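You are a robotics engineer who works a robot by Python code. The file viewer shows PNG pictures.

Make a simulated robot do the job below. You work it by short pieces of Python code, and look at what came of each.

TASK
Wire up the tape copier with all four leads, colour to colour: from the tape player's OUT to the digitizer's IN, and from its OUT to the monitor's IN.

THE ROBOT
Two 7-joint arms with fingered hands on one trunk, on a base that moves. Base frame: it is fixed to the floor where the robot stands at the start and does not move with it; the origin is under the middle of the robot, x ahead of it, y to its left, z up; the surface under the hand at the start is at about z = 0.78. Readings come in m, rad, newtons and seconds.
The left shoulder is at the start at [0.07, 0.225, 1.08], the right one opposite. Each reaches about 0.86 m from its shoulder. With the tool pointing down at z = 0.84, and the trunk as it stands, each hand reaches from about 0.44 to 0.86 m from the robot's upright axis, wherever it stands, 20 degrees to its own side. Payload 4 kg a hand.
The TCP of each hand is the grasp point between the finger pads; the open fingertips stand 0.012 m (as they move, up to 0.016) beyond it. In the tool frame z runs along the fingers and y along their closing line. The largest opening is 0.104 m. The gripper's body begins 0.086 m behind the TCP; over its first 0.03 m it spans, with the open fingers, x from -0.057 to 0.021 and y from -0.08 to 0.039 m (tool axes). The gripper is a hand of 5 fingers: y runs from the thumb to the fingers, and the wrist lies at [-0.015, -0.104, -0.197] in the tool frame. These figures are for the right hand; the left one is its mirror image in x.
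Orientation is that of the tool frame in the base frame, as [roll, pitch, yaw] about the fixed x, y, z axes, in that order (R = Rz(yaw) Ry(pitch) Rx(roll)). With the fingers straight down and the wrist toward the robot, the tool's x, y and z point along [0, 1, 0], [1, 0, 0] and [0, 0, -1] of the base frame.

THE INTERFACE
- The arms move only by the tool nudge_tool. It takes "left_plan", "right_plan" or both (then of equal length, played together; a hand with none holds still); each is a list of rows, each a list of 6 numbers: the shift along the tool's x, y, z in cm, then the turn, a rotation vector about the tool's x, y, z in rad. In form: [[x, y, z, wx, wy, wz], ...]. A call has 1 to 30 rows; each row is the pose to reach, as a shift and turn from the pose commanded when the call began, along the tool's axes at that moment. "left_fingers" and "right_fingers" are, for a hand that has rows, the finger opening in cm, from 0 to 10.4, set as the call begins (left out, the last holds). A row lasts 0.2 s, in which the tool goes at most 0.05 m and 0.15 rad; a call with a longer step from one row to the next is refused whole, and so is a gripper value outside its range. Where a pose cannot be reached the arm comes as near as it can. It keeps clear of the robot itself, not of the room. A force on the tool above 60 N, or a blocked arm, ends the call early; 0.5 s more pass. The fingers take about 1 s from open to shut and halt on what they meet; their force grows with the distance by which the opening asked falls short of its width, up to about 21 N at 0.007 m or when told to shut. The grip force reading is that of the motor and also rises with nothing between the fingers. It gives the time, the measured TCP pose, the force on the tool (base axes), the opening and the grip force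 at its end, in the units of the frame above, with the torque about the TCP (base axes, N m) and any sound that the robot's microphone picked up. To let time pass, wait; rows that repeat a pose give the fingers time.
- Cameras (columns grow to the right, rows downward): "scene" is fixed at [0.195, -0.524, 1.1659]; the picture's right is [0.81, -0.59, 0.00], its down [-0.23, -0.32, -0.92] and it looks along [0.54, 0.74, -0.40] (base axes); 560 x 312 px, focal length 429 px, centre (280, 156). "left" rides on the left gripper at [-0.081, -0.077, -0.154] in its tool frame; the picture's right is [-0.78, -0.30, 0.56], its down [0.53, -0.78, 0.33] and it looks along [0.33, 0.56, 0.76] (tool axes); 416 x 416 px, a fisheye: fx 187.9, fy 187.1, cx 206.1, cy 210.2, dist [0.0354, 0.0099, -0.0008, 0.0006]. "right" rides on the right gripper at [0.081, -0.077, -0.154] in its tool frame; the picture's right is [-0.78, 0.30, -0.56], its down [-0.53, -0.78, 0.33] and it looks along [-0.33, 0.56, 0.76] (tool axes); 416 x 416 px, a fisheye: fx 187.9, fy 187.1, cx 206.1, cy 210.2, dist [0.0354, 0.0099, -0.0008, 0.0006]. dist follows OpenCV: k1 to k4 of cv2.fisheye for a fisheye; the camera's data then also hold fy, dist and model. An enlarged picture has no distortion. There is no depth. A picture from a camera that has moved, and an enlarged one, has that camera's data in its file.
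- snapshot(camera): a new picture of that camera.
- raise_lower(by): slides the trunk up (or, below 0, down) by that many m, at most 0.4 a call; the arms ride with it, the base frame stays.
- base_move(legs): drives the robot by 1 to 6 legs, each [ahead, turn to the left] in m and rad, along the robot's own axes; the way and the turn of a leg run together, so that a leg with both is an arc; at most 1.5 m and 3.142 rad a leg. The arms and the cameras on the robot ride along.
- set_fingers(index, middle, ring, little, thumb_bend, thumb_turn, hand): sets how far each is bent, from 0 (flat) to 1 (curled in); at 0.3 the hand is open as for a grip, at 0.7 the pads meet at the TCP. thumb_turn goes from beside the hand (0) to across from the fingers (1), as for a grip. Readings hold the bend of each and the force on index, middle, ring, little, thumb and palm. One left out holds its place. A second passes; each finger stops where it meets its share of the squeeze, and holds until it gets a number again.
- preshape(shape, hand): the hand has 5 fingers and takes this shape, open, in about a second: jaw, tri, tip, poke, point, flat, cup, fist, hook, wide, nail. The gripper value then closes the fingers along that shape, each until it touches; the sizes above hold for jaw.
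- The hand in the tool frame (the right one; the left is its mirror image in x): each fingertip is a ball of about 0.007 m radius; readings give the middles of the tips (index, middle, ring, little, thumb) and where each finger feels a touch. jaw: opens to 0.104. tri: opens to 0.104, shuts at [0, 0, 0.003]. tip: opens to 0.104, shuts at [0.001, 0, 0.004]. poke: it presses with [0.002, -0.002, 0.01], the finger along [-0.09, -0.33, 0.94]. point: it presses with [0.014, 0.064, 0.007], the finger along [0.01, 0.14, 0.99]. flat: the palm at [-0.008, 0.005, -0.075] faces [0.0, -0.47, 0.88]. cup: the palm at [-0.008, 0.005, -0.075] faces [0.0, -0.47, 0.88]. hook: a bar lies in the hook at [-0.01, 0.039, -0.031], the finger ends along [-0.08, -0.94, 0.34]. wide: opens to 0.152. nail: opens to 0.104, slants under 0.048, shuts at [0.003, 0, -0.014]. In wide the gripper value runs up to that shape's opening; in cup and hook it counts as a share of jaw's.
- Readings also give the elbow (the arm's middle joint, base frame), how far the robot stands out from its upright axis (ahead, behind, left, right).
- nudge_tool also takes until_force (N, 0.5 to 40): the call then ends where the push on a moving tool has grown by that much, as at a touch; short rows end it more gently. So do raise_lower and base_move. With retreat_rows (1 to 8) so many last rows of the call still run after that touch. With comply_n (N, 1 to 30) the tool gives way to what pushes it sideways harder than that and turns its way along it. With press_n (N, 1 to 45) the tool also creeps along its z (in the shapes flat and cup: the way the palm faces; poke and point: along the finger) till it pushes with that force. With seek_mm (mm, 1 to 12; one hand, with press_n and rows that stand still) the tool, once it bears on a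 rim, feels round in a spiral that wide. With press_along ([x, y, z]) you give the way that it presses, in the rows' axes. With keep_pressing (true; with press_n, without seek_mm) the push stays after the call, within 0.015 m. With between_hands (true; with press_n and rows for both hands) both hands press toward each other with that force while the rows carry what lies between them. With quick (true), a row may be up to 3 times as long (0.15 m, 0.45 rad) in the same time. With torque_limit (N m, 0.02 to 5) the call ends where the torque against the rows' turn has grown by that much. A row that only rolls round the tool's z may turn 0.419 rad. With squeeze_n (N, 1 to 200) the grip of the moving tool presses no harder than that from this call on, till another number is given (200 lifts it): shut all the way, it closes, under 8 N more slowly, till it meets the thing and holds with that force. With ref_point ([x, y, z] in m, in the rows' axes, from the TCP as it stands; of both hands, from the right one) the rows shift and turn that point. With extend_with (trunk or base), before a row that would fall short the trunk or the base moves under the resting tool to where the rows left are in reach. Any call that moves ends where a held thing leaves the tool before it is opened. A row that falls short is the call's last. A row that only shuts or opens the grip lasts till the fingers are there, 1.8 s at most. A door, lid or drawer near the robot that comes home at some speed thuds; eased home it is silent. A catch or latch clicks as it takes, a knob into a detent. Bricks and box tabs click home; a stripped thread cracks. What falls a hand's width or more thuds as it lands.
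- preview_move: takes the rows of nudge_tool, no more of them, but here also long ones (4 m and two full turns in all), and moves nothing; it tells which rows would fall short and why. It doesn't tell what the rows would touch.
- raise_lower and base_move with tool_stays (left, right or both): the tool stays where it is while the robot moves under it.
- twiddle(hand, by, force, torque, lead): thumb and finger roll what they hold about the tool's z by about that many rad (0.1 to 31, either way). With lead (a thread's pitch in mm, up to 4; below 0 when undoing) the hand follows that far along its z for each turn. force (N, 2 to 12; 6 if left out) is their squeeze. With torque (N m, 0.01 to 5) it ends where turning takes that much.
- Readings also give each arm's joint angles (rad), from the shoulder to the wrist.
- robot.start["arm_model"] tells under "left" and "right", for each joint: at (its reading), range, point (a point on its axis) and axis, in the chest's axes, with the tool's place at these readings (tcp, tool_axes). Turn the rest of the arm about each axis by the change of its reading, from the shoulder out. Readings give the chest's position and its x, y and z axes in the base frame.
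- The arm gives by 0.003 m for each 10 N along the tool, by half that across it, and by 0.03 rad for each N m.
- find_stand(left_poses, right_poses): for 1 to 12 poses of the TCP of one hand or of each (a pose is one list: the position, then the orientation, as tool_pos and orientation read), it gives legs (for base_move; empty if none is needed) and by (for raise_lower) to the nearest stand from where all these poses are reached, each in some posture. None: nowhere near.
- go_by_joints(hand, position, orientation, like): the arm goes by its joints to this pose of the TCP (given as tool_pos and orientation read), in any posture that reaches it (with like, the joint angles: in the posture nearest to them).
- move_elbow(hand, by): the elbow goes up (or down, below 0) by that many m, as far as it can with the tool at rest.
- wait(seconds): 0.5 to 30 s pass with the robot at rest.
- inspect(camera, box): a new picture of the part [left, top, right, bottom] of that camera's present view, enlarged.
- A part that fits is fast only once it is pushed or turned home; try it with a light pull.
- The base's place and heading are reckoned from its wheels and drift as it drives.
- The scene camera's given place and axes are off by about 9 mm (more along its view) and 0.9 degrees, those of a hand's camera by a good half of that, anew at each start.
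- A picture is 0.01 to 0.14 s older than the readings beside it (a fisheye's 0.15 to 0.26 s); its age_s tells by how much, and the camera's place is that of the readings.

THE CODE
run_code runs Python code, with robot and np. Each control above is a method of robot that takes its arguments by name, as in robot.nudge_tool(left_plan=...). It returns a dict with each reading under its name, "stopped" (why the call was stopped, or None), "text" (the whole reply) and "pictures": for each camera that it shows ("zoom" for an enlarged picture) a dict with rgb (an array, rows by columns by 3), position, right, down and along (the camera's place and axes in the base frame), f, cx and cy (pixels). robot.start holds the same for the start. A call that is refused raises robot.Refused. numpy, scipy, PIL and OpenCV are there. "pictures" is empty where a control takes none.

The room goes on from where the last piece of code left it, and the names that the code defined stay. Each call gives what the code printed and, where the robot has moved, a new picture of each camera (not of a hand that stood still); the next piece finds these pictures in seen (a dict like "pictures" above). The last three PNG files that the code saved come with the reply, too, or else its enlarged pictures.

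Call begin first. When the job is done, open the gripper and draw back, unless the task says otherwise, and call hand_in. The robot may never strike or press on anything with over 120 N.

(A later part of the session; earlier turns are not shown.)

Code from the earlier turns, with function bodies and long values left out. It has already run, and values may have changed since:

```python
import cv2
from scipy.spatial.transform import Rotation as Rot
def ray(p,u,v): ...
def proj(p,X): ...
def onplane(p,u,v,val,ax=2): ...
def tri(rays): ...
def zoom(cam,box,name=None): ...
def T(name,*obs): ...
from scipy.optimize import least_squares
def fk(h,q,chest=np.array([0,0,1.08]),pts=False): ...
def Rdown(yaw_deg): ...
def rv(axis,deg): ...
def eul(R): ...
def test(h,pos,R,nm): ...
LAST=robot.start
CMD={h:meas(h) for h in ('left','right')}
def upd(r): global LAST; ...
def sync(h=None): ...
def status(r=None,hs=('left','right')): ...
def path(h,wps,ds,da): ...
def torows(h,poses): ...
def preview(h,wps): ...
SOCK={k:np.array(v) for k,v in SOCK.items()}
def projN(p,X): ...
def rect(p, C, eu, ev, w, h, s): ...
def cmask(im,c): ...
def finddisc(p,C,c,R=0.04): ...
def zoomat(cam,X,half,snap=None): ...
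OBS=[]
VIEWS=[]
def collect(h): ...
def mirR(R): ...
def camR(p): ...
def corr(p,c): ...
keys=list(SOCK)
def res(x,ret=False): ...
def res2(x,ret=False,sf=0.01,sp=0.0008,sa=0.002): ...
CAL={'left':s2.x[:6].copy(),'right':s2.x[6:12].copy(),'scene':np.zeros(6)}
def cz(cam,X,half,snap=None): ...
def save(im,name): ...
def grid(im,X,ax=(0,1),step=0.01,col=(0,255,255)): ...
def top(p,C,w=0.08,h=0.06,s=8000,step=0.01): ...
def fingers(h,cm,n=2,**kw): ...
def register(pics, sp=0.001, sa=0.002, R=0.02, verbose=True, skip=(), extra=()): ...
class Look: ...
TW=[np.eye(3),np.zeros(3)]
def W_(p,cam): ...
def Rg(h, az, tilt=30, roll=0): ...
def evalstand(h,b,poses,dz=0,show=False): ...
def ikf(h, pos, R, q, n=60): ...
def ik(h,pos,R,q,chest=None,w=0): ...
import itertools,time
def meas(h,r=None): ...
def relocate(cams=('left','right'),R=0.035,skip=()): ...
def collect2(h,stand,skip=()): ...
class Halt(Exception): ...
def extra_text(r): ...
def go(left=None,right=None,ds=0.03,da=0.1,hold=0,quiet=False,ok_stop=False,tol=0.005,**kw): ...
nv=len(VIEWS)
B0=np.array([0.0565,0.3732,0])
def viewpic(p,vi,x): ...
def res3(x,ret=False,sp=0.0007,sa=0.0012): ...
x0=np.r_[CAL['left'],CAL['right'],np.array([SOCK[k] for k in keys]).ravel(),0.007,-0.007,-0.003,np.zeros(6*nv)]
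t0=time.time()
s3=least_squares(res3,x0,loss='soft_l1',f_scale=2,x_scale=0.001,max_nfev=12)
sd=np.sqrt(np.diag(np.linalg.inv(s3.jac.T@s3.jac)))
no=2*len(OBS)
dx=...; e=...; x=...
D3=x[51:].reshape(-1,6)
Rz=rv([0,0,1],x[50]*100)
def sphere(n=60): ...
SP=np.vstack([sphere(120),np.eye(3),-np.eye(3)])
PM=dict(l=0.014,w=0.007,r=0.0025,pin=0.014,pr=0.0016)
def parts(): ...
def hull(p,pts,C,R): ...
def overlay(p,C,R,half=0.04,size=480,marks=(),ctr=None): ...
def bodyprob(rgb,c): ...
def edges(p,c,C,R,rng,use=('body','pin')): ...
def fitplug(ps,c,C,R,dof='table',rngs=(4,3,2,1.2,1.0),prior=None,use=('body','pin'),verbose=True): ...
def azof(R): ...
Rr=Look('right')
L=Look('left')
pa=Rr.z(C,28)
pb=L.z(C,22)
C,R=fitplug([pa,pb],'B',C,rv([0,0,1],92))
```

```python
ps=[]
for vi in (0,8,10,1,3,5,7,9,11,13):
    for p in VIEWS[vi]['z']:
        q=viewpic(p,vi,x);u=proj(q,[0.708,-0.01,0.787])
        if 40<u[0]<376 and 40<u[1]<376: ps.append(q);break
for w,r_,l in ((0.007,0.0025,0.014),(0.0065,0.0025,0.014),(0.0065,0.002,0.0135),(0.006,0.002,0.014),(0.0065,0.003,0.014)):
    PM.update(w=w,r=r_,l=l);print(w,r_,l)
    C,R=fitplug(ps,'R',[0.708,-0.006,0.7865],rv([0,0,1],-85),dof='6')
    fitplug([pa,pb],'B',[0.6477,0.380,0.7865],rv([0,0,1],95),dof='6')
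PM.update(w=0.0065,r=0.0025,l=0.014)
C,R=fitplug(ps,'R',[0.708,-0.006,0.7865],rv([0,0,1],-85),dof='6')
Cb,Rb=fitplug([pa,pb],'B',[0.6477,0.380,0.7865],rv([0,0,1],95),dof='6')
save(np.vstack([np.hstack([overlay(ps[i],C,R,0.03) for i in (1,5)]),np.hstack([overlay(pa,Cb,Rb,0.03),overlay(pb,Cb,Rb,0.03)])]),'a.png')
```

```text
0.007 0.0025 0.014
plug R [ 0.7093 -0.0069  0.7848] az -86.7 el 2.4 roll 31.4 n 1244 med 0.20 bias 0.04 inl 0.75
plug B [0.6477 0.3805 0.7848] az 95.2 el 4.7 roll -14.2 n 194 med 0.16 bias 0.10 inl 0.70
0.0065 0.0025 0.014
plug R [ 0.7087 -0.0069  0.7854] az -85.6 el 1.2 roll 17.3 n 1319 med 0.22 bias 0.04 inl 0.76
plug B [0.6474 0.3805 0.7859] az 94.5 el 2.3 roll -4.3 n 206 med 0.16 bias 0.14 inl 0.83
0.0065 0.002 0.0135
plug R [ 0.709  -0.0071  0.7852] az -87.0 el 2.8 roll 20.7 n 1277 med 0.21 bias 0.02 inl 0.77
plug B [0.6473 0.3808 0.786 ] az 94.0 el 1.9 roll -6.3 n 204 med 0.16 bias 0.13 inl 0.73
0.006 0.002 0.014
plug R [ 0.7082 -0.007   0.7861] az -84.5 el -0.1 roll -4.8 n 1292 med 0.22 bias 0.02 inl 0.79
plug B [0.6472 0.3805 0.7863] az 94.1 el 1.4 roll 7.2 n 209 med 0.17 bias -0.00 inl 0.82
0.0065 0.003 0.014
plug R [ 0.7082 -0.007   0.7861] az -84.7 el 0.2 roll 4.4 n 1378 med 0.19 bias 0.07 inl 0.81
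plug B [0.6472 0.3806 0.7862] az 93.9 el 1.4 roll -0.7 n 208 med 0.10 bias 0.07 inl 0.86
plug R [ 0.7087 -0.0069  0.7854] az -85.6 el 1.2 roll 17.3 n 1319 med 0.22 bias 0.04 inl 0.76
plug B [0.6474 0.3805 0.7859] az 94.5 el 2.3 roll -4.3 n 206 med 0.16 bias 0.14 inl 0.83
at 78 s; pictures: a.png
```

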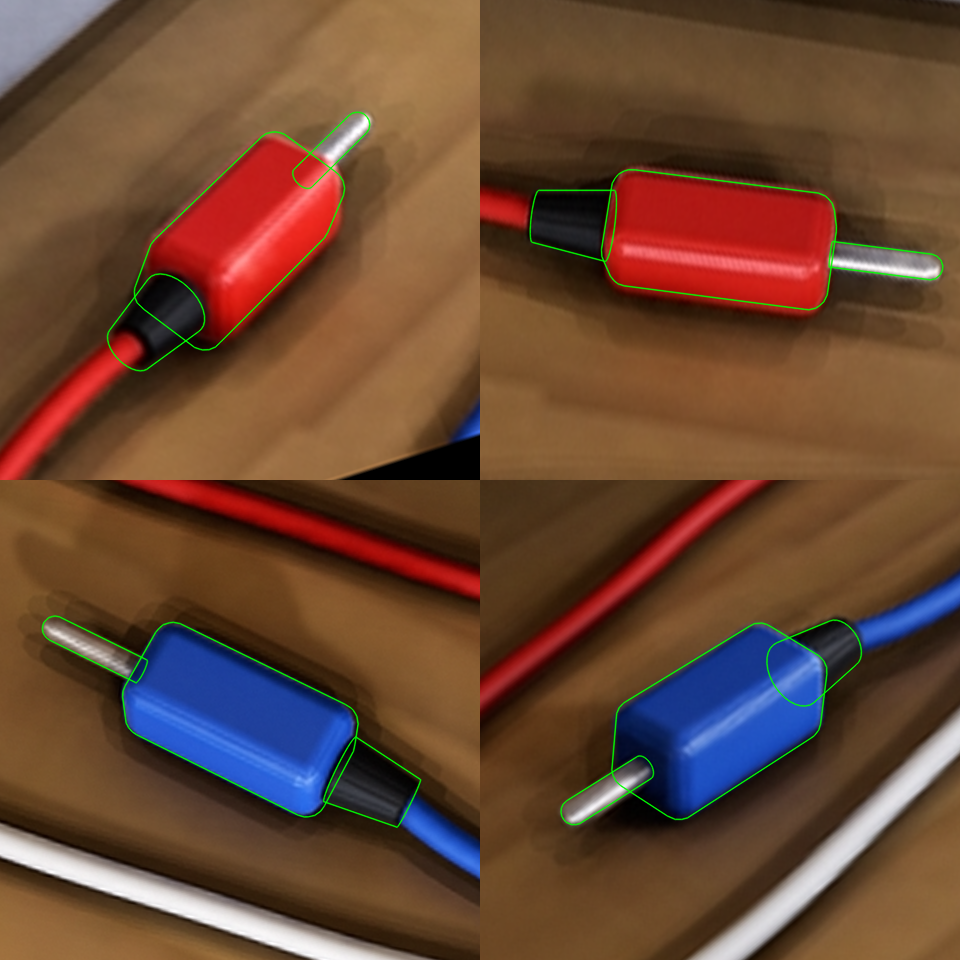

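```python
PM.update(w=0.0065,r=0.003,l=0.014);ZP=0.7862
MOUNT={}
for h in ('left','right'):
    ts=[];Rs=[]
    for V in VIEWS:
        if V['h']!=h: continue
        p,R=V['meas'] if 'meas' in V else (np.array(V['raw'][0]),Rot.from_euler('xyz',V['raw'][1]).as_matrix())
        q=corr(V['pc'],CAL[h]);ts.append(R.T@(q['position']-p));Rs.append(R.T@camR(q))
    MOUNT[h]=(np.mean(ts,0),Rot.from_matrix(Rs).mean().as_matrix());print(h,MOUNT[h][0],np.std(ts,0))
def tcp_from(Lk):
    t,Rm=MOUNT[Lk.cam];R=camR(Lk.full)@Rm.T;return Lk.full['position']-R@t,R
PINCH={'right':np.array([0.0008,-0.001,0.0037]),'left':np.array([-0.0008,-0.001,0.0037])}
def grasp_pose(h,C,az,dz=0.0,tilt=30,back=0.003,roll=0):
    R=Rg(h,az,tilt,roll);a=np.array([np.cos(np.radians(az)),np.sin(np.radians(az)),0])
    return np.array(C)-a*back+[0,0,dz]-R@PINCH[h],R
def truecmd(Lk,show=True):
    p,R=tcp_from(Lk);h=Lk.cam
    if show: print('true-cmd',((p-CMD[h][0])*1000).round(1),np.degrees(Rot.from_matrix(R@CMD[h][1].T).as_rotvec()).round(2))
    CMD[h]=(p,R)
def tips(h,pose=None):
    p,R=pose or CMD[h];T_=np.array(LAST[h+'_fingertips']);return p+T_@R.T
truecmd(Rr)
Cb=np.array([0.6472,0.3806,ZP])
r=go(right=grasp_pose('right',Cb,94,0.03),right_fingers=2.2,ds=0.02)
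upd(robot.wait(seconds=0.5))
Rr=Look('right');truecmd(Rr);pa=Rr.z(Cb,30)
Cb,Rb=fitplug([pa],'B',Cb,rv([0,0,1],94))
L=Look('left');pb=L.z(Cb+[0,0,0.015],22);tp=tips('right');print(tp[[0,4]])
save(np.hstack([overlay(p,Cb,Rb,0.045,marks=[(tp[0],0.007),(tp[4],0.007)],ctr=Cb+[0,0,0.015]) for p in (pa,pb)]),'a.png')
```

```text
left [-0.079  -0.0772 -0.1542] [0.0006 0.0012 0.0006]
right [ 0.0834 -0.0732 -0.1577] [0.0007 0.0008 0.0008]
true-cmd [-1.6 -2.8  0.7] [-0.07  0.31  0.33]
right pos [0.6492 0.378  0.8176] d_cmd mm [ 0.6  2.8 -1.4] ang [ 0.   0.2 -0.1] F [-0.9, 0.3, -0.3] open 0.0221 q [ 1.76  0.36 -2.14  1.67 -2.28  0.47 -1.22]
reg ['diR', 'diY', 'tiY', 'toR'] before 0.78 after 0.08 mm [ 0.4 -0.3  0.1] [-0.02 -0.01 -0.02]
true-cmd [-0.1  1.4 -1.3] [ 0.08  0.07 -0.08]
plug B [0.6474 0.3809 0.7862] az 92.6 el 0.0 roll 0.0 n 81 med 0.07 bias 0.02 inl 0.85
reg ['tiR', 'tiY'] before 0.70 after 0.05 mm [-0.2 -0.1  0.4] [-0.06 -0.02 -0.02]
[[0.6654 0.3794 0.8147]
 [0.6294 0.3762 0.8152]]
at 80 s; pictures: scene, right, a.png
```

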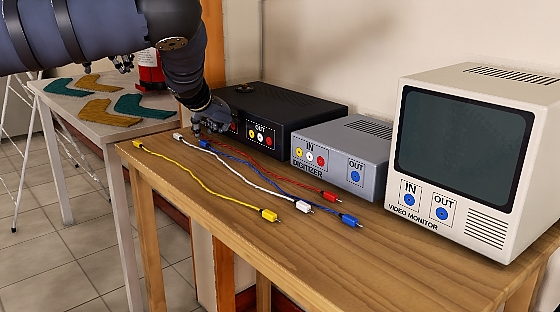

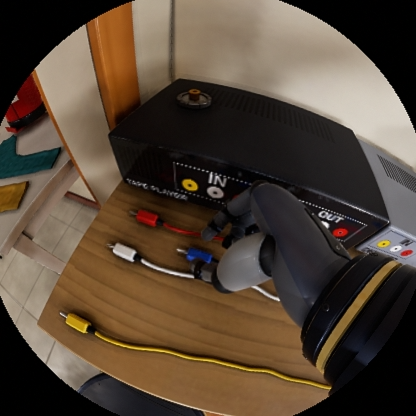

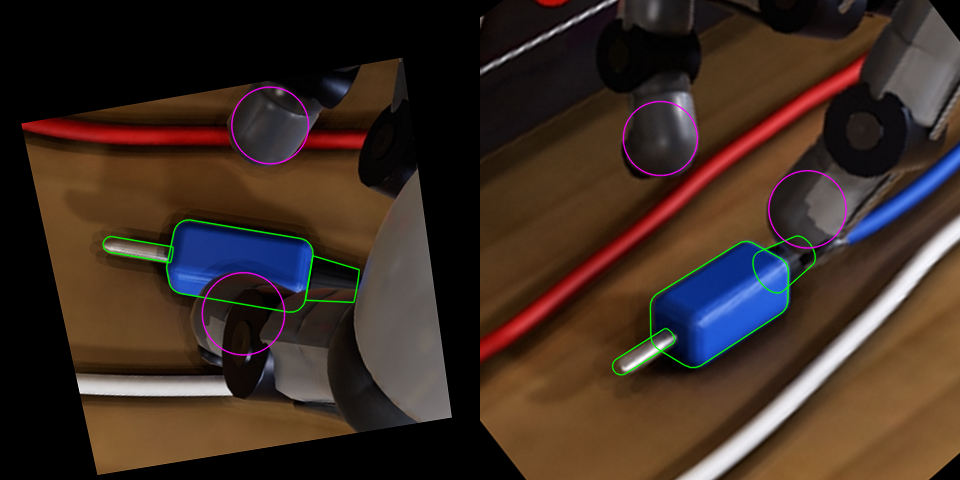

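```python
r=go(right=grasp_pose('right',Cb,93,0.008),ds=0.01)
r=go(right=grasp_pose('right',Cb,93,-0.002),ds=0.001,until_force=2,ok_stop=True)
print(r['right_finger forces'],r['right_contact_force'])
Rr=Look('right');truecmd(Rr);pa=Rr.z(Cb,30);tp=tips('right');print(tp[[0,4]])
L=Look('left');pb=L.z(Cb+[0,0,0.005],22)
save(np.hstack([overlay(p,Cb,Rb,0.035,marks=[(tp[0],0.007),(tp[4],0.007)]) for p in (pa,pb)]),'a.png')
```

```text
right pos [0.6493 0.377  0.7969] d_cmd mm [ 0.6  1.6 -0.1] ang [ 0.2  0.2 -0.1] F [-0.1, -0.2, 0.4] open 0.0217 q [ 1.7   0.36 -2.12  1.65 -2.35  0.49 -1.18]
STOPPED: stopped in row 6 (right hand): the force on the tool changed by as much as was asked; the commanded pose now lies on the row's line, as far along as the tool got
right pos [0.6477 0.3773 0.7943] d_cmd mm [-1.   1.9  7.3] ang [-0.1  0.4 -0. ] F [0.8, 0.1, 0.3] open 0.0217 q [ 1.69  0.36 -2.11  1.65 -2.36  0.49 -1.18]
[]
[0.0, 0.1, 0.0, 0.0, 0.1, 0.0] [0.8, 0.1, 0.3]
reg ['diR', 'diW', 'diY', 'tiY', 'toR', 'toW'] before 0.91 after 0.10 mm [ 1.3 -0.4 -0.5] [-0.05 -0.02 -0.03]
true-cmd [ 0.7 -0.5 -0.2] [ 0.02 -0.13 -0.05]
[[0.6652 0.3793 0.7911]
 [0.6292 0.3767 0.7916]]
reg ['tiR', 'tiY'] before 0.49 after 0.08 mm [ 0.2 -0.3  0.3] [ 0.03 -0.03 -0.05]
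at 82 s; pictures: scene, right, a.png
```

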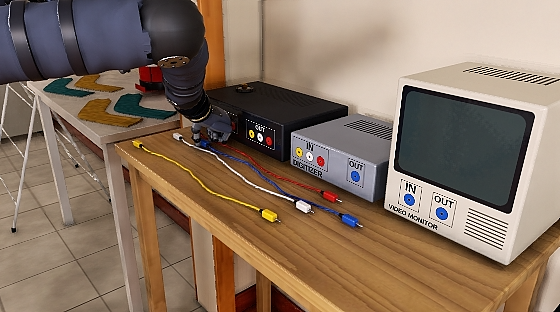

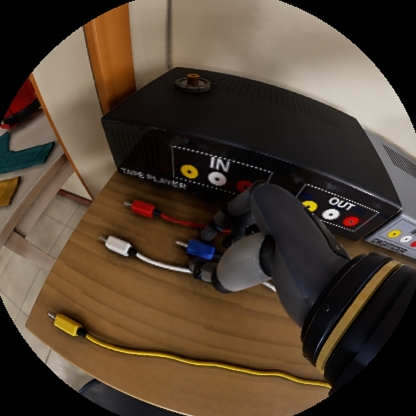

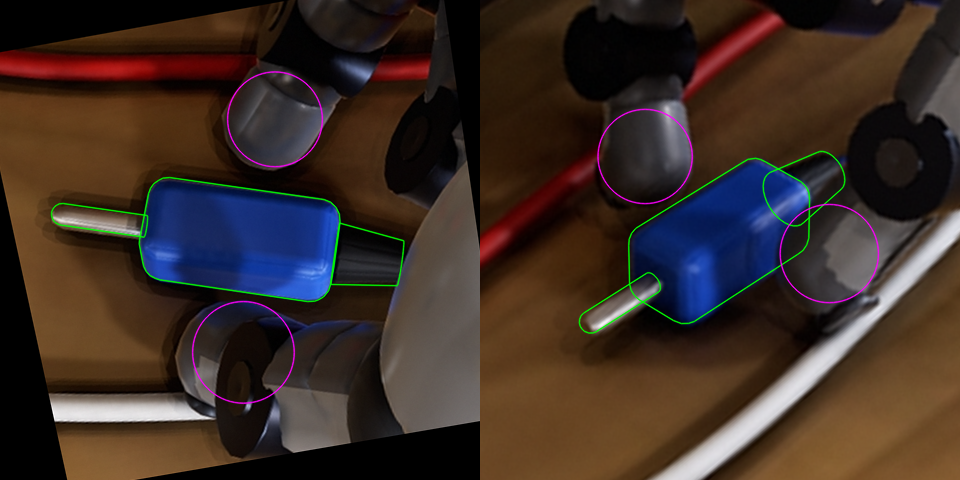

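```python
for dz in (0.004,0.0025,0.001):
    r=go(right=grasp_pose('right',Cb,93,dz),ds=0.002,hold=3)
    print(dz,r['right_finger forces'],r['right_contact_force'],r['right_torque'],[l for l in r['text'].split('\n') if 'touch' in l or 'mean' in l])
    if r['right_contact_force'][2]>2.5: break
Rr=Look('right');truecmd(Rr);pa=Rr.z(Cb,30);tp=tips('right');print(tp[[0,4]])
L=Look('left');pb=L.z(Cb+[0,0,0.005],22)
save(np.hstack([overlay(p,Cb,Rb,0.035,marks=[(tp[0],0.007),(tp[4],0.007)]) for p in (pa,pb)]),'a.png')
```

```text
right pos [0.6477 0.3746 0.793 ] d_cmd mm [-1.1 -0.8 -0. ] ang [ 0.1 -0.4 -0. ] F [-1.0, 0.3, -0.6] open 0.0245 q [ 1.67  0.37 -2.1   1.65 -2.39  0.5  -1.17]
0.004 [0.1, 0.1, 0.1, 0.0, 0.1, 0.1] [-1.0, 0.3, -0.6] [0.01, -0.01, 0.0] ['left_mean force: [-0.11, 0.28, -0.11]', 'right_mean force: [-0.2, -0.12, 1.48]']
right pos [0.6478 0.3744 0.7933] d_cmd mm [-1.  -1.   1.8] ang [ 0.1 -0.4 -0. ] F [0.1, -1.1, 3.4] open 0.0219 q [ 1.67  0.37 -2.1   1.65 -2.39  0.5  -1.17]
0.0025 [0.1, 0.1, 0.0, 0.0, 0.9, 0.1] [0.1, -1.1, 3.4] [0.01, 0.06, -0.03] ['left_mean force: [-0.24, 0.29, -0.16]', 'right_mean force: [-0.16, -0.75, 2.47]', 'right_touch: [-, -, -, -, [-0.0056, -0.0204, 0.0124]]']
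reg ['diR', 'diY', 'tiY', 'toR', 'toW'] before 1.25 after 0.69 mm [ 0.1  0.7 -0.4] [-0.11  0.01  0.08]
true-cmd [ 0.1 -0.   1.2] [ 0.06 -0.42 -0.07]
[[0.6657 0.3779 0.7899]
 [0.6301 0.3772 0.7906]]
reg ['tiR', 'tiY'] before 0.47 after 0.07 mm [ 0.1 -0.2  0.3] [ 0.02 -0.03 -0.05]
at 84 s; pictures: scene, a.png
```

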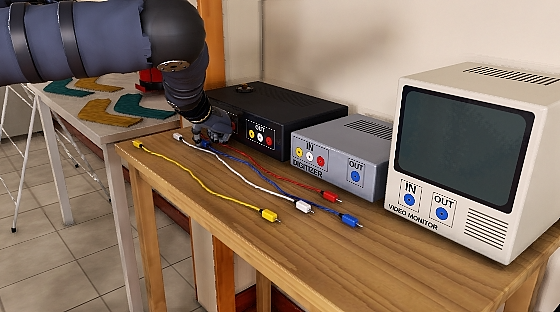

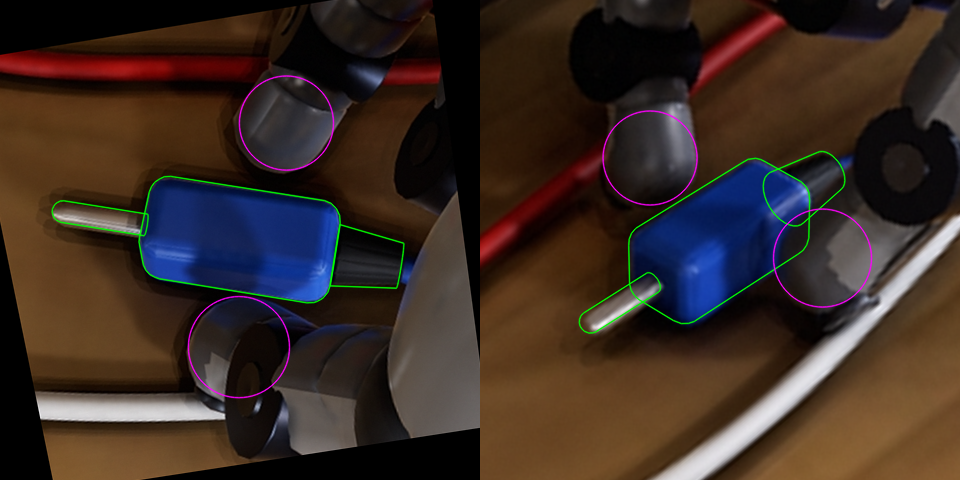

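```python
def line(r,*ks): return [l for l in r['text'].split('\n') if any(k in l for k in ks)]
def touch(h,r=None):
    r=r or LAST
    print('open',r[h+'_opening'],'grip',r[h+'_finger_force'],'ff',r[h+'_finger forces'],'F',r.get(h+'_mean force',r[h+'_contact_force']),'touch',r.get(h+'_touch'),'tips',[r[h+'_fingertips'][i] for i in (0,4)])
r=go(right=grasp_pose('right',Cb,93,0.0042),hold=1)
r=fingers('right',0,6,squeeze_n=8);touch('right')
r=fingers('right',0,5,squeeze_n=200);touch('right')
Rr=Look('right');truecmd(Rr);pa=Rr.z(Cb,30);tp=tips('right');print(tp[[0,4]])
L=Look('left');pb=L.z(Cb+[0,0,0.005],22)
C2,R2=fitplug([pa,pb],'B',Cb,Rb,dof='6',prior=(0.002,0.1))
save(np.hstack([overlay(p,C2,R2,0.035,marks=[(tp[0],0.007),(tp[4],0.007)]) for p in (pa,pb)]),'a.png')
```

```text
right pos [0.648  0.3743 0.793 ] d_cmd mm [-0.8 -1.1 -0.2] ang [ 0.1  0.4 -0.1] F [0.2, -0.6, 3.9] open 0.0215 q [ 1.69  0.36 -2.12  1.64 -2.36  0.49 -1.18]
open 0.0097 grip 3.3 ff [4.1, 0.0, 0.0, 0.0, 4.4, 0.0] F [-0.09, -0.08, 2.02] touch [[-0.0006, 0.0072, 0.0043], None, None, None, [-0.0008, -0.0076, 0.0036]] tips [[0.0013, 0.0105, 0.0036], [0.0006, -0.0127, 0.003]]
open 0.0088 grip 9.1 ff [8.9, 0.0, 0.0, 0.0, 10.4, 0.0] F [-0.06, 0.12, 1.14] touch [[0.0007, 0.0061, 0.0042], None, None, None, [-0.0003, -0.0073, 0.0044]] tips [[0.0013, 0.0105, 0.0036], [0.0011, -0.0118, 0.004]]
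reg ['diR', 'diY', 'tiY', 'toR', 'toW'] before 0.54 after 0.19 mm [0.1 0.7 0.3] [-0.05  0.   -0.04]
true-cmd [ 0.1 -0.2 -1.1] [-0.1   0.28 -0.1 ]
[[0.6591 0.3787 0.7896]
 [0.6369 0.3776 0.7893]]
reg ['tiR', 'tiY'] before 0.62 after 0.07 mm [ 0.1 -0.4  0.3] [ 0.01 -0.03 -0.06]
plug B [0.6475 0.3804 0.7863] az 92.5 el -0.7 roll -1.1 n 168 med 0.18 bias 0.10 inl 0.79
at 88 s; pictures: scene, right, a.png
```

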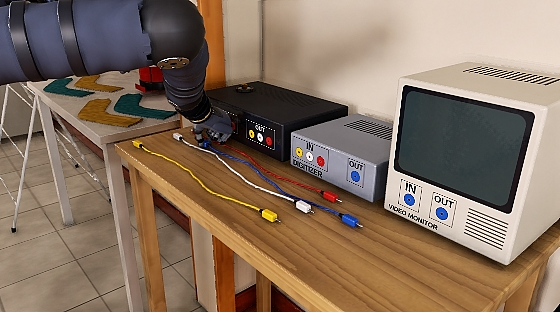

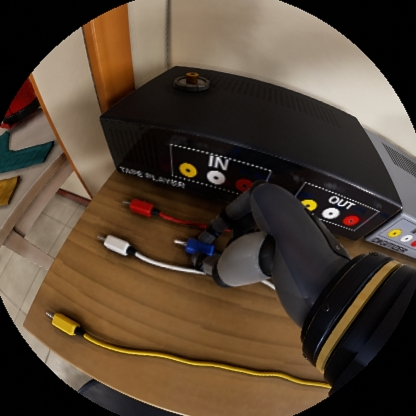

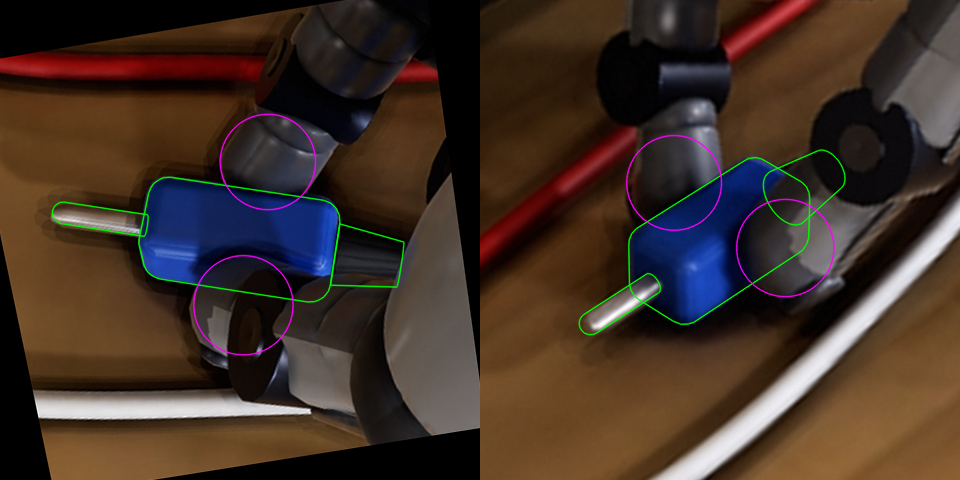

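```python
def rel(h,C,R):
    p,Rt=CMD[h];return Rt.T@(C-p),Rt.T@R
def held(h,G):
    p,Rt=CMD[h];return p+Rt@G[0],Rt@G[1]
G=rel('right',C2,R2);print(G[0])
p,R=CMD['right']
r=go(right=(p+[0,0,0.02],R),ds=0.005);r=go(right=(p+[0,-0.01,0.06],R),ds=0.015,hold=2);touch('right')
upd(robot.wait(seconds=0.5))
Rr=Look('right');truecmd(Rr);C,R_=held('right',G);pa=Rr.z(C,30);L=Look('left');pb=L.z(C,22)
C3,R3=fitplug([pa,pb],'B',C,R_,dof='6',prior=(0.002,0.1));print(rel('right',C3,R3)[0],np.degrees(Rot.from_matrix(R3@R_.T).as_rotvec()))
save(np.hstack([overlay(p,C3,R3,0.035) for p in (pa,pb)]),'a.png')
preview('right',[([0.62,0.15,1.03],Rg('right',93)),([0.60,-0.12,1.10],Rg('right',85)),([0.55,-0.33,1.0],Rg('right',80)),([0.56,-0.15,0.80],Rg('right',85))])
```

```text
[ 0.0016 -0.001   0.0077]
right pos [0.6495 0.3752 0.8118] d_cmd mm [ 0.7 -0.1 -0.3] ang [-0.  -0.   0.1] F [-0.7, 0.4, -0.4] open 0.0079 q [ 1.73  0.36 -2.12  1.66 -2.3   0.49 -1.21]
right pos [0.6485 0.3644 0.8532] d_cmd mm [-0.3 -0.9  1.1] ang [0.2 0.  0. ] F [0.4, -1.0, 0.0] open 0.0078 q [ 1.85  0.4  -2.14  1.71 -2.16  0.48 -1.28]
open 0.0078 grip 9.6 ff [7.4, 0.1, 0.0, 0.0, 7.2, 0.1] F [-0.29, 0.11, -0.22] touch [[0.001, 0.0053, 0.0032], None, None, None, [0.001, -0.0077, 0.0027]] tips [[0.0006, 0.0095, 0.0041], [0.0006, -0.0102, 0.0025]]
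reg ['diY', 'tiW', 'tiY'] before 1.47 after 0.01 mm [ 0.5 -0.6  0.7] [-0.02 -0.05 -0.05]
true-cmd [-0.2 -0.4  0.5] [ 0.09 -0.    0.04]
reg ['diW', 'diY', 'tiR', 'tiW', 'tiY'] before 0.81 after 0.18 mm [ 0.3 -0.4  0.3] [ 0.01 -0.03 -0.07]
plug B [0.6458 0.3698 0.8478] az 95.5 el 1.3 roll 1.0 n 170 med 0.13 bias 0.03 inl 0.81
[ 0.0019 -0.0025  0.0067] [1.8266 2.2039 2.9343]
right hand would fall short: row 7, 8, 9, 10, 11, 12 (row 7: joint 7 at its end (1 is at the shoulder); short by 0.016 m and 0.0 rad; another posture of the arm reaches the last pose; with extend_with the robot looks for a place from which the rows are in reach)
right fingertips at the last pose, as now bent (base frame): [[0.567, -0.14, 0.796], [0.551, -0.178, 0.846], [0.548, -0.196, 0.844], [0.546, -0.209, 0.842], [0.547, -0.14, 0.797]]
at 93 s; pictures: scene, right, a.png
```

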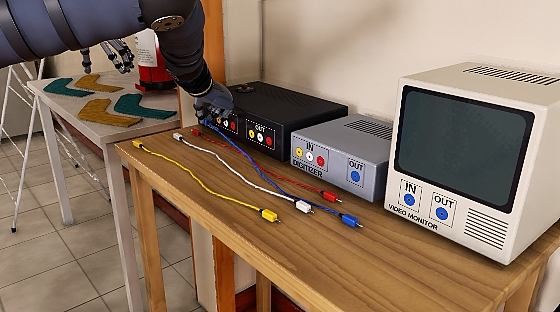

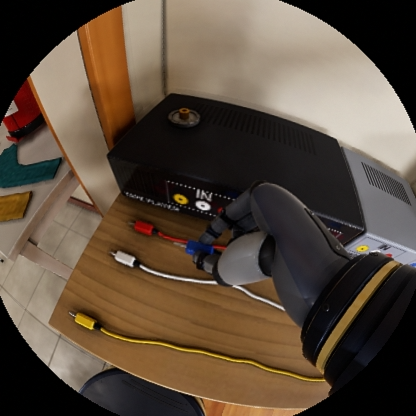

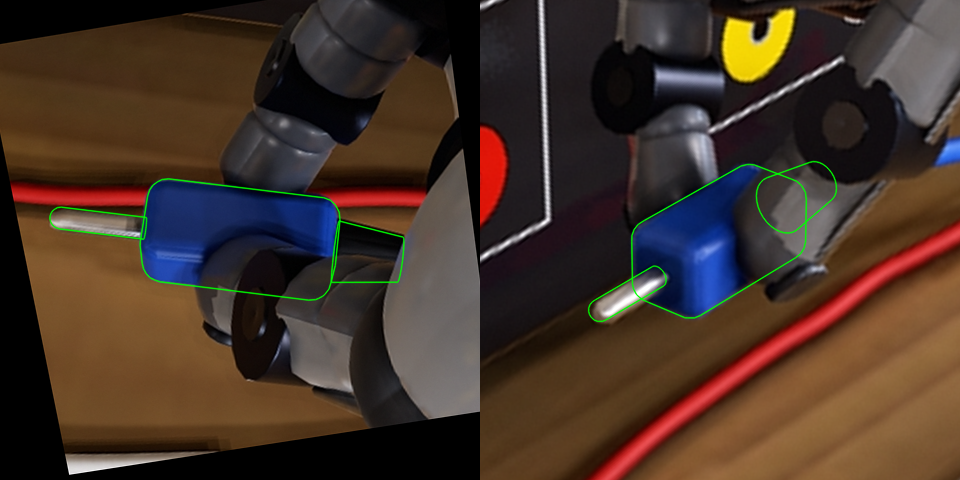

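```python
G=rel('right',C3,R3)
for az,tl in ((60,30),(45,30),(60,10),(70,0)):
    print(az,tl)
    preview('right',[([0.62,0.15,1.03],Rg('right',80)),([0.60,-0.12,1.08],Rg('right',az,tl)),([0.56,-0.31,0.98],Rg('right',az,tl)),([0.58,-0.25,0.88],Rg('right',az,tl)),([0.58,-0.17,0.80],Rg('right',az+10,30))])
```

```text
60 30
every row is in reach
right fingertips at the last pose, as now bent (base frame): [[0.587, -0.163, 0.797], [0.562, -0.195, 0.847], [0.555, -0.212, 0.844], [0.549, -0.224, 0.842], [0.568, -0.156, 0.797]]
45 30
every row is in reach
right fingertips at the last pose, as now bent (base frame): [[0.587, -0.165, 0.797], [0.554, -0.19, 0.846], [0.542, -0.205, 0.844], [0.534, -0.215, 0.842], [0.57, -0.154, 0.797]]
60 10
every row is in reach
right fingertips at the last pose, as now bent (base frame): [[0.587, -0.163, 0.797], [0.562, -0.195, 0.847], [0.555, -0.212, 0.844], [0.549, -0.224, 0.842], [0.568, -0.156, 0.797]]
70 0
right hand would fall short: row 9, 13 (row 9: joint 7 at its end (1 is at the shoulder); short by 0.014 m and 0.017 rad; another posture of the arm reaches the last pose; with extend_with the robot looks for a place from which the rows are in reach)
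right fingertips at the last pose, as now bent (base frame): [[0.587, -0.161, 0.797], [0.568, -0.197, 0.847], [0.564, -0.215, 0.844], [0.561, -0.228, 0.842], [0.567, -0.158, 0.797]]
at 97 s; pictures: scene
```

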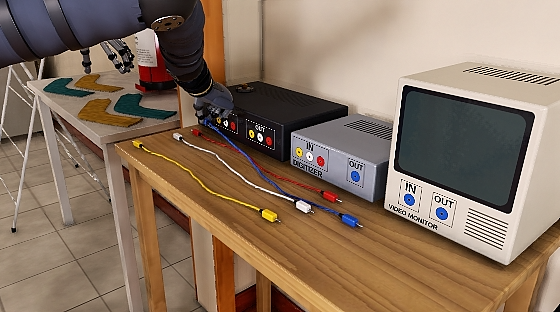

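```python
r=go(right=[([0.645,0.29,0.96],Rg('right',90)),([0.635,0.15,1.08],Rg('right',80)),([0.62,-0.02,1.12],Rg('right',70))],ds=0.02);touch('right')
```

```text
right pos [ 0.6168 -0.02    1.1174] d_cmd mm [-3.2  0.  -2.6] ang [ 0.2 -0.1  0. ] F [-0.2, 0.0, 0.3] open 0.0072 q [ 2.45  1.18 -2.09  1.61 -1.32  1.06 -2.28]
open 0.0072 grip 8.9 ff [7.8, 0.0, 0.0, 0.1, 7.8, 0.0] F [-0.2, 0.0, 0.3] touch [[0.0012, 0.0045, 0.0044], None, None, None, [0.0012, -0.0081, 0.0034]] tips [[0.0014, 0.0099, 0.0038], [0.0006, -0.0102, 0.0025]]
at 105 s; pictures: scene, right
```

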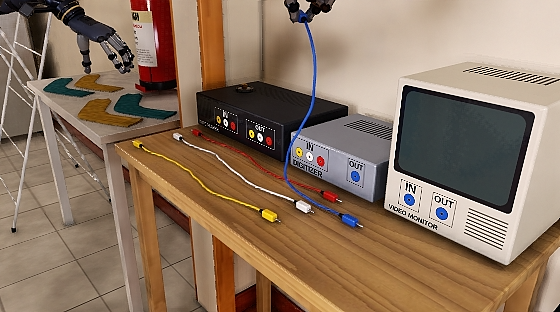

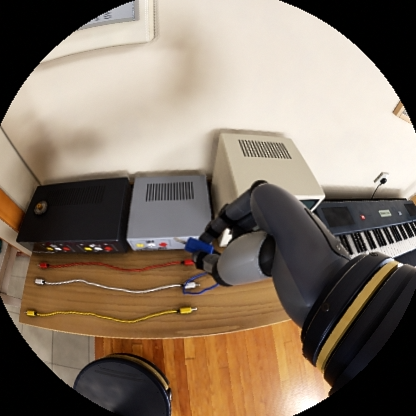

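```python
Rr=Look('right');truecmd(Rr);C,R_=held('right',G);pa=Rr.z(C,35);Sc=Look('scene',reg=False);pb=Sc.z(C,47)
save(np.hstack([overlay(p,C,R_,0.045) for p in (pa,pb)]),'a.png')
```

```text
reg ['diR', 'diY', 'tiR', 'tiW', 'tiY', 'toR', 'toW', 'toY'] before 1.67 after 0.05 mm [ 0.8  0.7 -0.1] [ 0.06 -0.09  0.07]
true-cmd [-1.7  0.3 -3.4] [ 0.1  -0.22  0.09]
at 109 s; pictures: a.png
```

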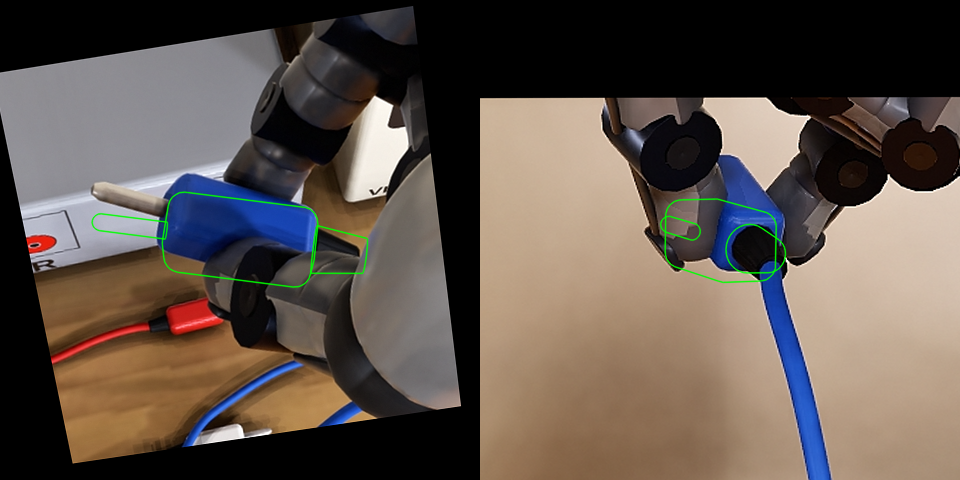

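```python
r=go(right=[([0.60,-0.16,1.11],Rg('right',60)),([0.575,-0.31,1.03],Rg('right',55))],ds=0.02);touch('right')
```

```text
right pos [ 0.5745 -0.3115  1.0312] d_cmd mm [-0.5 -1.5  1.2] ang [ 0.   0.2 -0.1] F [-0.2, 0.1, -0.4] open 0.0073 q [ 2.28  1.37 -2.09  1.   -1.19  1.07 -2.88]
open 0.0073 grip 9.6 ff [7.2, 0.0, 0.0, 0.1, 7.3, 0.1] F [-0.2, 0.1, -0.4] touch [[0.001, 0.006, 0.0038], None, None, None, [0.0015, -0.0076, 0.0021]] tips [[0.0014, 0.0099, 0.0038], [0.0007, -0.0094, 0.0022]]
at 116 s; pictures: scene, right
```

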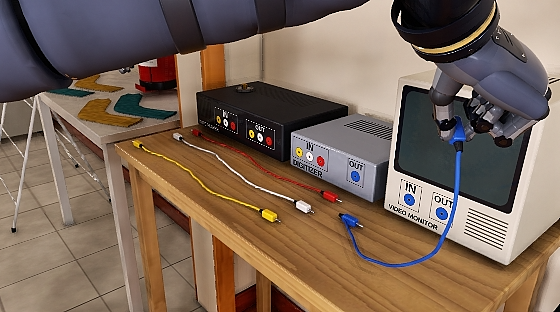

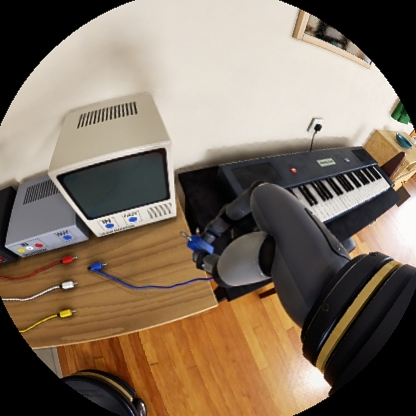

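```python
r=go(right=[([0.65,-0.30,1.0],Rg('right',55)),([0.64,-0.27,0.94],Rg('right',55))],ds=0.02);touch('right')
Sc=Look('scene',reg=False);save(Sc.z([0.62,-0.2,0.85],130)['rgb'],'a.png')
r=go(right=[([0.61,-0.21,0.88],Rg('right',60))],ds=0.02);touch('right')
```

```text
right pos [ 0.638  -0.2709  0.9437] d_cmd mm [-2.  -0.9  3.7] ang [-0.1  0.2 -0.1] F [-0.3, -0.3, -0.4] open 0.0097 q [ 1.98  1.27 -2.08  1.03 -1.09  0.78 -2.84]
open 0.0097 grip 9.7 ff [7.7, 0.0, 0.1, 0.0, 8.0, 0.0] F [-0.3, -0.3, -0.4] touch [[0.0014, 0.0046, 0.0021], None, None, None, [0.0012, -0.0081, 0.0026]] tips [[0.0006, 0.0095, 0.0029], [0.0011, -0.0104, 0.0017]]
right pos [ 0.6083 -0.2106  0.8837] d_cmd mm [-1.7 -0.6  3.7] ang [-0.1  0.1  0.2] F [0.1, -0.6, 0.3] open 0.0096 q [ 1.94  1.41 -2.11  1.35 -1.22  0.64 -2.74]
open 0.0096 grip 9.7 ff [8.3, 0.0, 0.1, 0.0, 8.1, 0.0] F [0.1, -0.6, 0.3] touch [[0.001, 0.0046, 0.0026], None, None, None, [-0.0005, -0.0082, 0.0014]] tips [[0.0006, 0.0095, 0.0029], [-0.0004, -0.0105, 0.0023]]
at 124 s; pictures: scene, right, a.png
```

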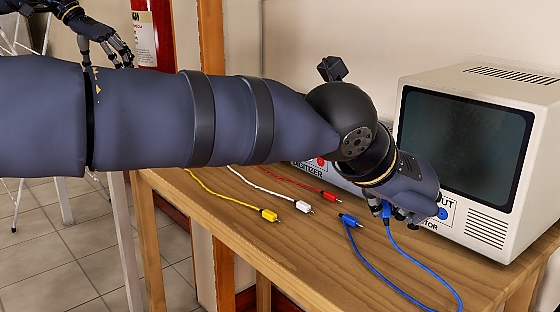

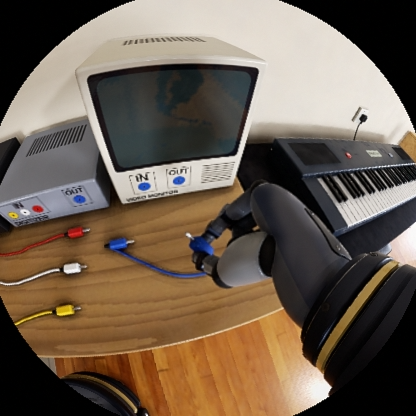

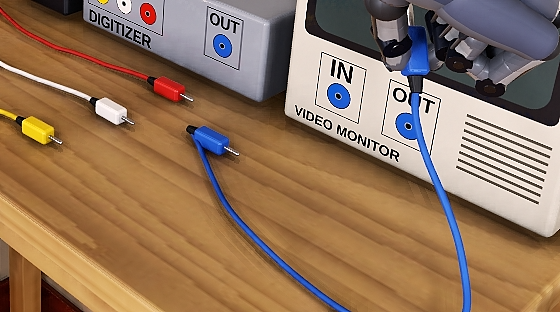

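```python
truecmd(Look('right'))
Cp=np.array([0.665,-0.20,ZP]);az=70;a=np.array([np.cos(np.radians(az)),np.sin(np.radians(az)),0])
r=go(right=grasp_pose('right',Cp-a*0.025,az,0.03),ds=0.015)
truecmd(Look('right'))
r=go(right=grasp_pose('right',Cp,az,0.006),ds=0.003,until_force=4,ok_stop=True);touch('right')
Sc=Look('scene',reg=False);save(Sc.z(Cp,60)['rgb'],'a.png')
```

```text
reg ['diR', 'diY', 'doB', 'miB', 'moB'] before 1.73 after 0.04 mm [0.9 0.2 0.4] [ 0.07 -0.06 -0.01]
true-cmd [ 0.9 -0.2  4.9] [-0.11 -0.03  0.11]
right pos [ 0.6374 -0.2234  0.8397] d_cmd mm [-18.1   5.6  20.7] ang [-0.2  0.4 -3.8] F [-0.1, -0.1, -0.3] open 0.0066 q [ 0.77  1.14 -0.55  1.06 -1.53  0.96 -3.01]
[]
Traceback (most recent call last):
  File "code40", line 4, in <module>
    r=go(right=grasp_pose('right',Cp-a*0.025,az,0.03),ds=0.015)
  File "code26", line 22, in go
    raise Halt('fell short or stopped')
Halt: fell short or stopped
at 129 s; pictures: scene, right, 392_zoom.png, 393_zoom.png, 394_zoom.png
```

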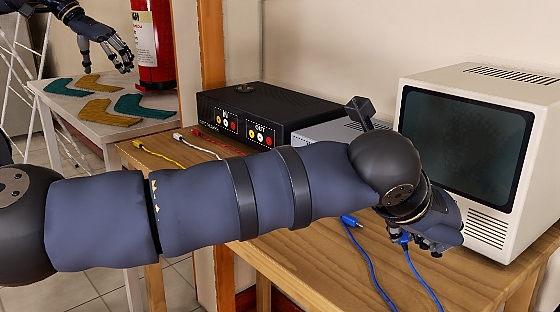

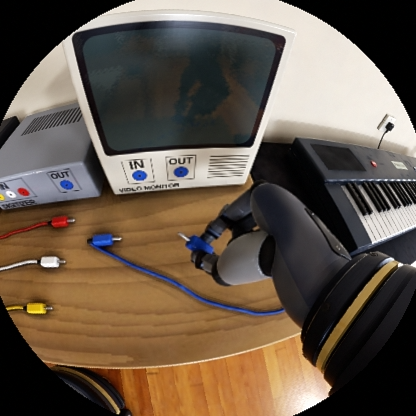

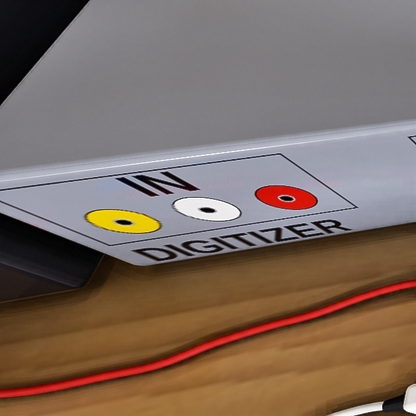

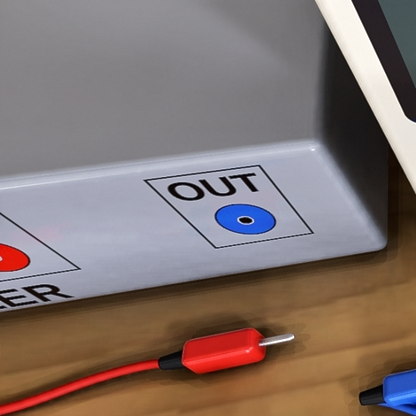

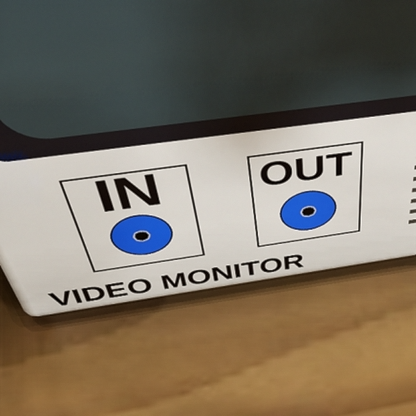

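```python
go_raw=go
def go(left=None,right=None,check=True,**kw):
    if check:
        for h,w in (('left',left),('right',right)):
            if w is None: continue
            poses=path(h,w if isinstance(w,list) else [w],0.05,0.15)
            if len(poses)>30: poses=path(h,w if isinstance(w,list) else [w],0.1,0.3)
            t=robot.preview_move(**{h+'_plan':torows(h,poses)})['text']
            if not t.startswith('every row'): print(t);raise Halt('preview')
    return go_raw(left=left,right=right,**kw)
print(LAST['right_elbow'])
az=52;a=np.array([np.cos(np.radians(az)),np.sin(np.radians(az)),0]);Cp=np.array([0.668,-0.20,ZP])
r=go(right=[(CMD['right'][0],Rg('right',az)),grasp_pose('right',Cp-a*0.025,az,0.03)],ds=0.015);print(r['right_elbow'])
truecmd(Look('right'))
r=go(right=grasp_pose('right',Cp,az,0.006),ds=0.003,until_force=4,ok_stop=True);touch('right');print(r['right_elbow'])
Rr=Look('right');pa=Rr.z(Cp,35)
Sc=Look('scene',reg=False);save(np.hstack([overlay(p,Cp,rv([0,0,1],az),0.045) for p in (pa,Sc.z(Cp,50))]),'a.png')
```

```text
[0.2096, -0.1582, 0.9896]
right pos [ 0.6511 -0.2248  0.8183] d_cmd mm [ 1.1 -0.1 -0.7] ang [ 0.1 -0.1  0.2] F [0.7, -0.3, -0.1] open 0.0064 q [ 0.7   1.18 -0.62  1.19 -1.76  0.78 -2.56]
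[0.196, -0.1606, 0.9904]
reg ['doB', 'miB', 'moB'] before 1.36 after 0.17 mm [0.4 0.5 0.6] [ 0.04 -0.03  0.01]
true-cmd [ 0.7  0.2 -0.9] [ 0.1  -0.13  0.21]
right pos [ 0.6642 -0.2061  0.7943] d_cmd mm [-1.1 -1.1 -0.7] ang [ 0.1 -0.1 -0.3] F [0.2, 0.7, 0.5] open 0.0084 q [ 0.7   1.12 -0.65  1.18 -1.83  0.74 -2.5 ]
open 0.0084 grip 9.3 ff [8.3, 0.0, 0.1, 0.1, 8.4, 0.0] F [0.2, 0.7, 0.5] touch [[0.0013, 0.0048, 0.0026], None, None, None, [0.0008, -0.0084, 0.002]] tips [[0.0009, 0.01, 0.0043], [0.0015, -0.0101, 0.0021]]
[0.2069, -0.154, 0.9757]
reg ['doB', 'miB', 'moB'] before 0.49 after 0.02 mm [0.1 0.3 0.2] [-0.03 -0.01  0.05]
at 138 s; pictures: scene, right, a.png
```

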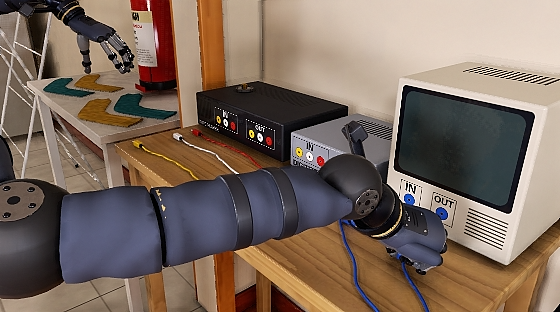

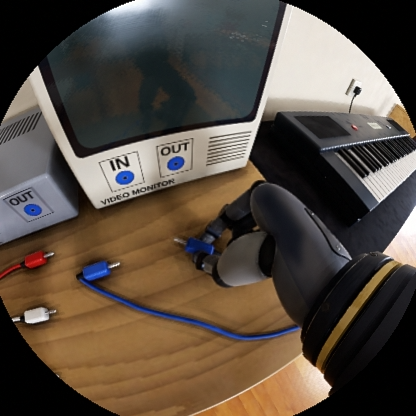

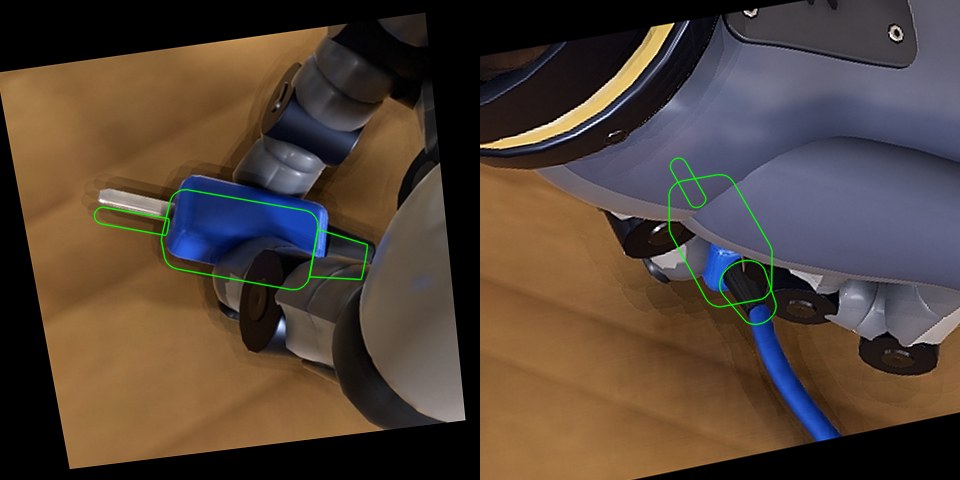

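```python
truecmd(Rr)
r=go(right=grasp_pose('right',Cp,az,0.0045),ds=0.002,hold=1)
r=fingers('right',2.4,5);touch('right')
p,R=CMD['right']
r=go(right=[(p+[0,0,0.05],R),([0.60,-0.12,0.95],Rg('right',45,20))],ds=0.02);print(r['right_elbow'])
upd(robot.wait(seconds=1))
Rr=Look('right');save(top(Rr.full,[0.62,-0.1,0.782],w=0.6,h=0.36,s=1500,step=0.05),'a.png')
```

```text
true-cmd [-0.3 -1.6 -1.1] [ 0.09 -0.16 -0.25]
right pos [ 0.6666 -0.2054  0.7942] d_cmd mm [ 1.3 -0.4  0.7] ang [0.1 0.1 0.1] F [0.2, -1.0, 0.1] open 0.0074 q [ 0.71  1.11 -0.65  1.18 -1.83  0.74 -2.52]
open 0.024 grip 0.0 ff [0.0, 0.0, 0.0, 0.1, 0.0, 0.0] F [0.0, 0.03, 0.17] touch None tips [[0.0006, 0.0184, 0.0039], [-0.0004, -0.0205, 0.0028]]
right pos [ 0.6018 -0.1193  0.951 ] d_cmd mm [1.8 0.7 1. ] ang [ 0.2 -0.1 -0.2] F [0.9, -0.5, -0.2] open 0.024 q [ 0.92  1.3  -0.64  1.8  -2.12  1.33 -1.92]
[0.1829, -0.1775, 1.0352]
reg ['diR', 'diY', 'doB', 'miB', 'moB', 'toR'] before 0.46 after 0.05 mm [ 0.2  0.9 -0.5] [-0.08 -0.01 -0.04]
at 148 s; pictures: scene, right, a.png
```

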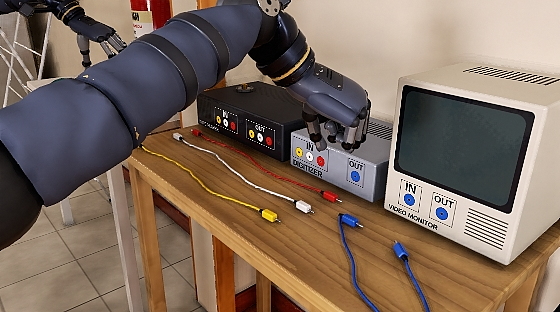

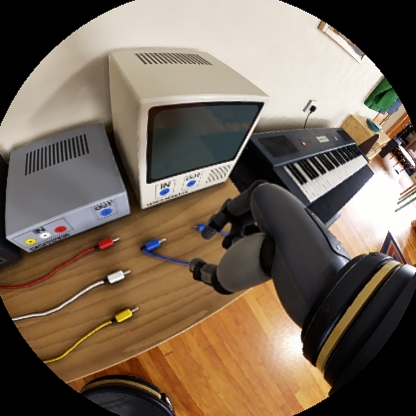

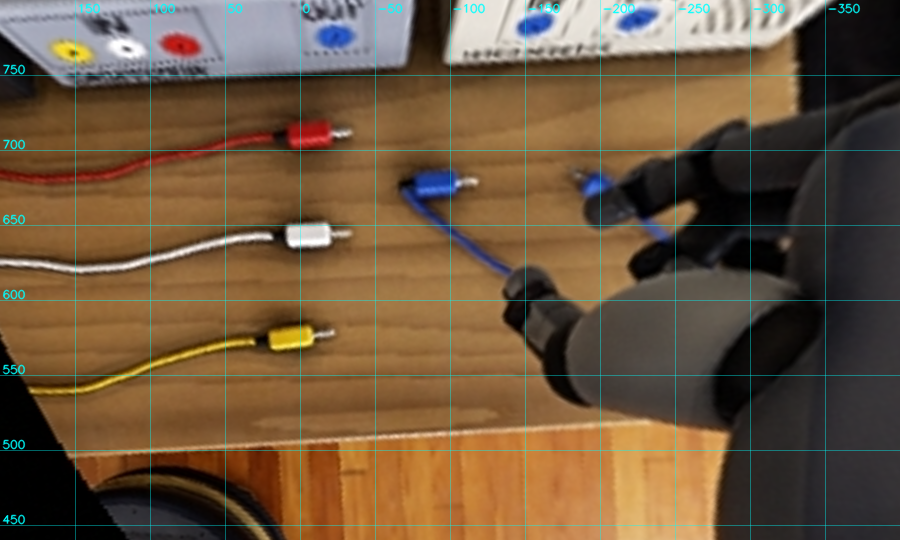

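```python
upd(robot.preshape(shape='tri',hand='right'));upd(robot.preshape(shape='fist',hand='left'))
r=fingers('right',2.4,4);print(r['right_fingertips'])
PINCH={'right':np.array([0.0002,-0.0005,0.004]),'left':np.array([-0.0002,-0.0005,0.004])}
TL=8
r=upd(robot.move_elbow(hand='right',by=0.12));status(hs=['right']);print(r['right_elbow'])
Cr=np.array([0.668,0.4625,ZP])
r=go(right=[([0.58,0.1,0.97],Rg('right',55,15)),([0.62,0.36,0.93],Rg('right',90,TL)),grasp_pose('right',Cr,93,0.06,TL)]);print(r['right_elbow'])
```

```text
[[0.0072, 0.019, 0.0031], [-0.0095, 0.0196, 0.004], [-0.0249, -0.0069, -0.0556], [-0.0368, -0.0082, -0.0612], [0.0003, -0.0203, 0.0035]]
right pos [ 0.602  -0.1196  0.9512] d_cmd mm [2.  0.4 1.2] ang [ 0.2 -0.  -0.2] F [-0.1, 0.7, 0.2] open 0.0244 q [ 2.48  1.31 -2.49  1.8  -1.9   0.96 -1.73]
[0.1683, -0.176, 1.1492]
right pos [0.6643 0.4618 0.8565] d_cmd mm [-4.4  3.   6.4] ang [ 0.2 -0.6 -0.1] F [-9.9, -4.5, 7.8] open 0.0232 q [ 1.78 -0.02 -1.95  1.35 -1.95  0.96 -1.61]
[]
Traceback (most recent call last):
  File "code43", line 8, in <module>
    r=go(right=[([0.58,0.1,0.97],Rg('right',55,15)),([0.62,0.36,0.93],Rg('right',90,TL)),grasp_pose('right',Cr,93,0.06,TL)]);print(r['right_elbow'])
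  File "code41", line 11, in go
    return go_raw(left=left,right=right,**kw)
  File "code26", line 22, in go
    raise Halt('fell short or stopped')
Halt: fell short or stopped
at 160 s; pictures: scene, right, left
```

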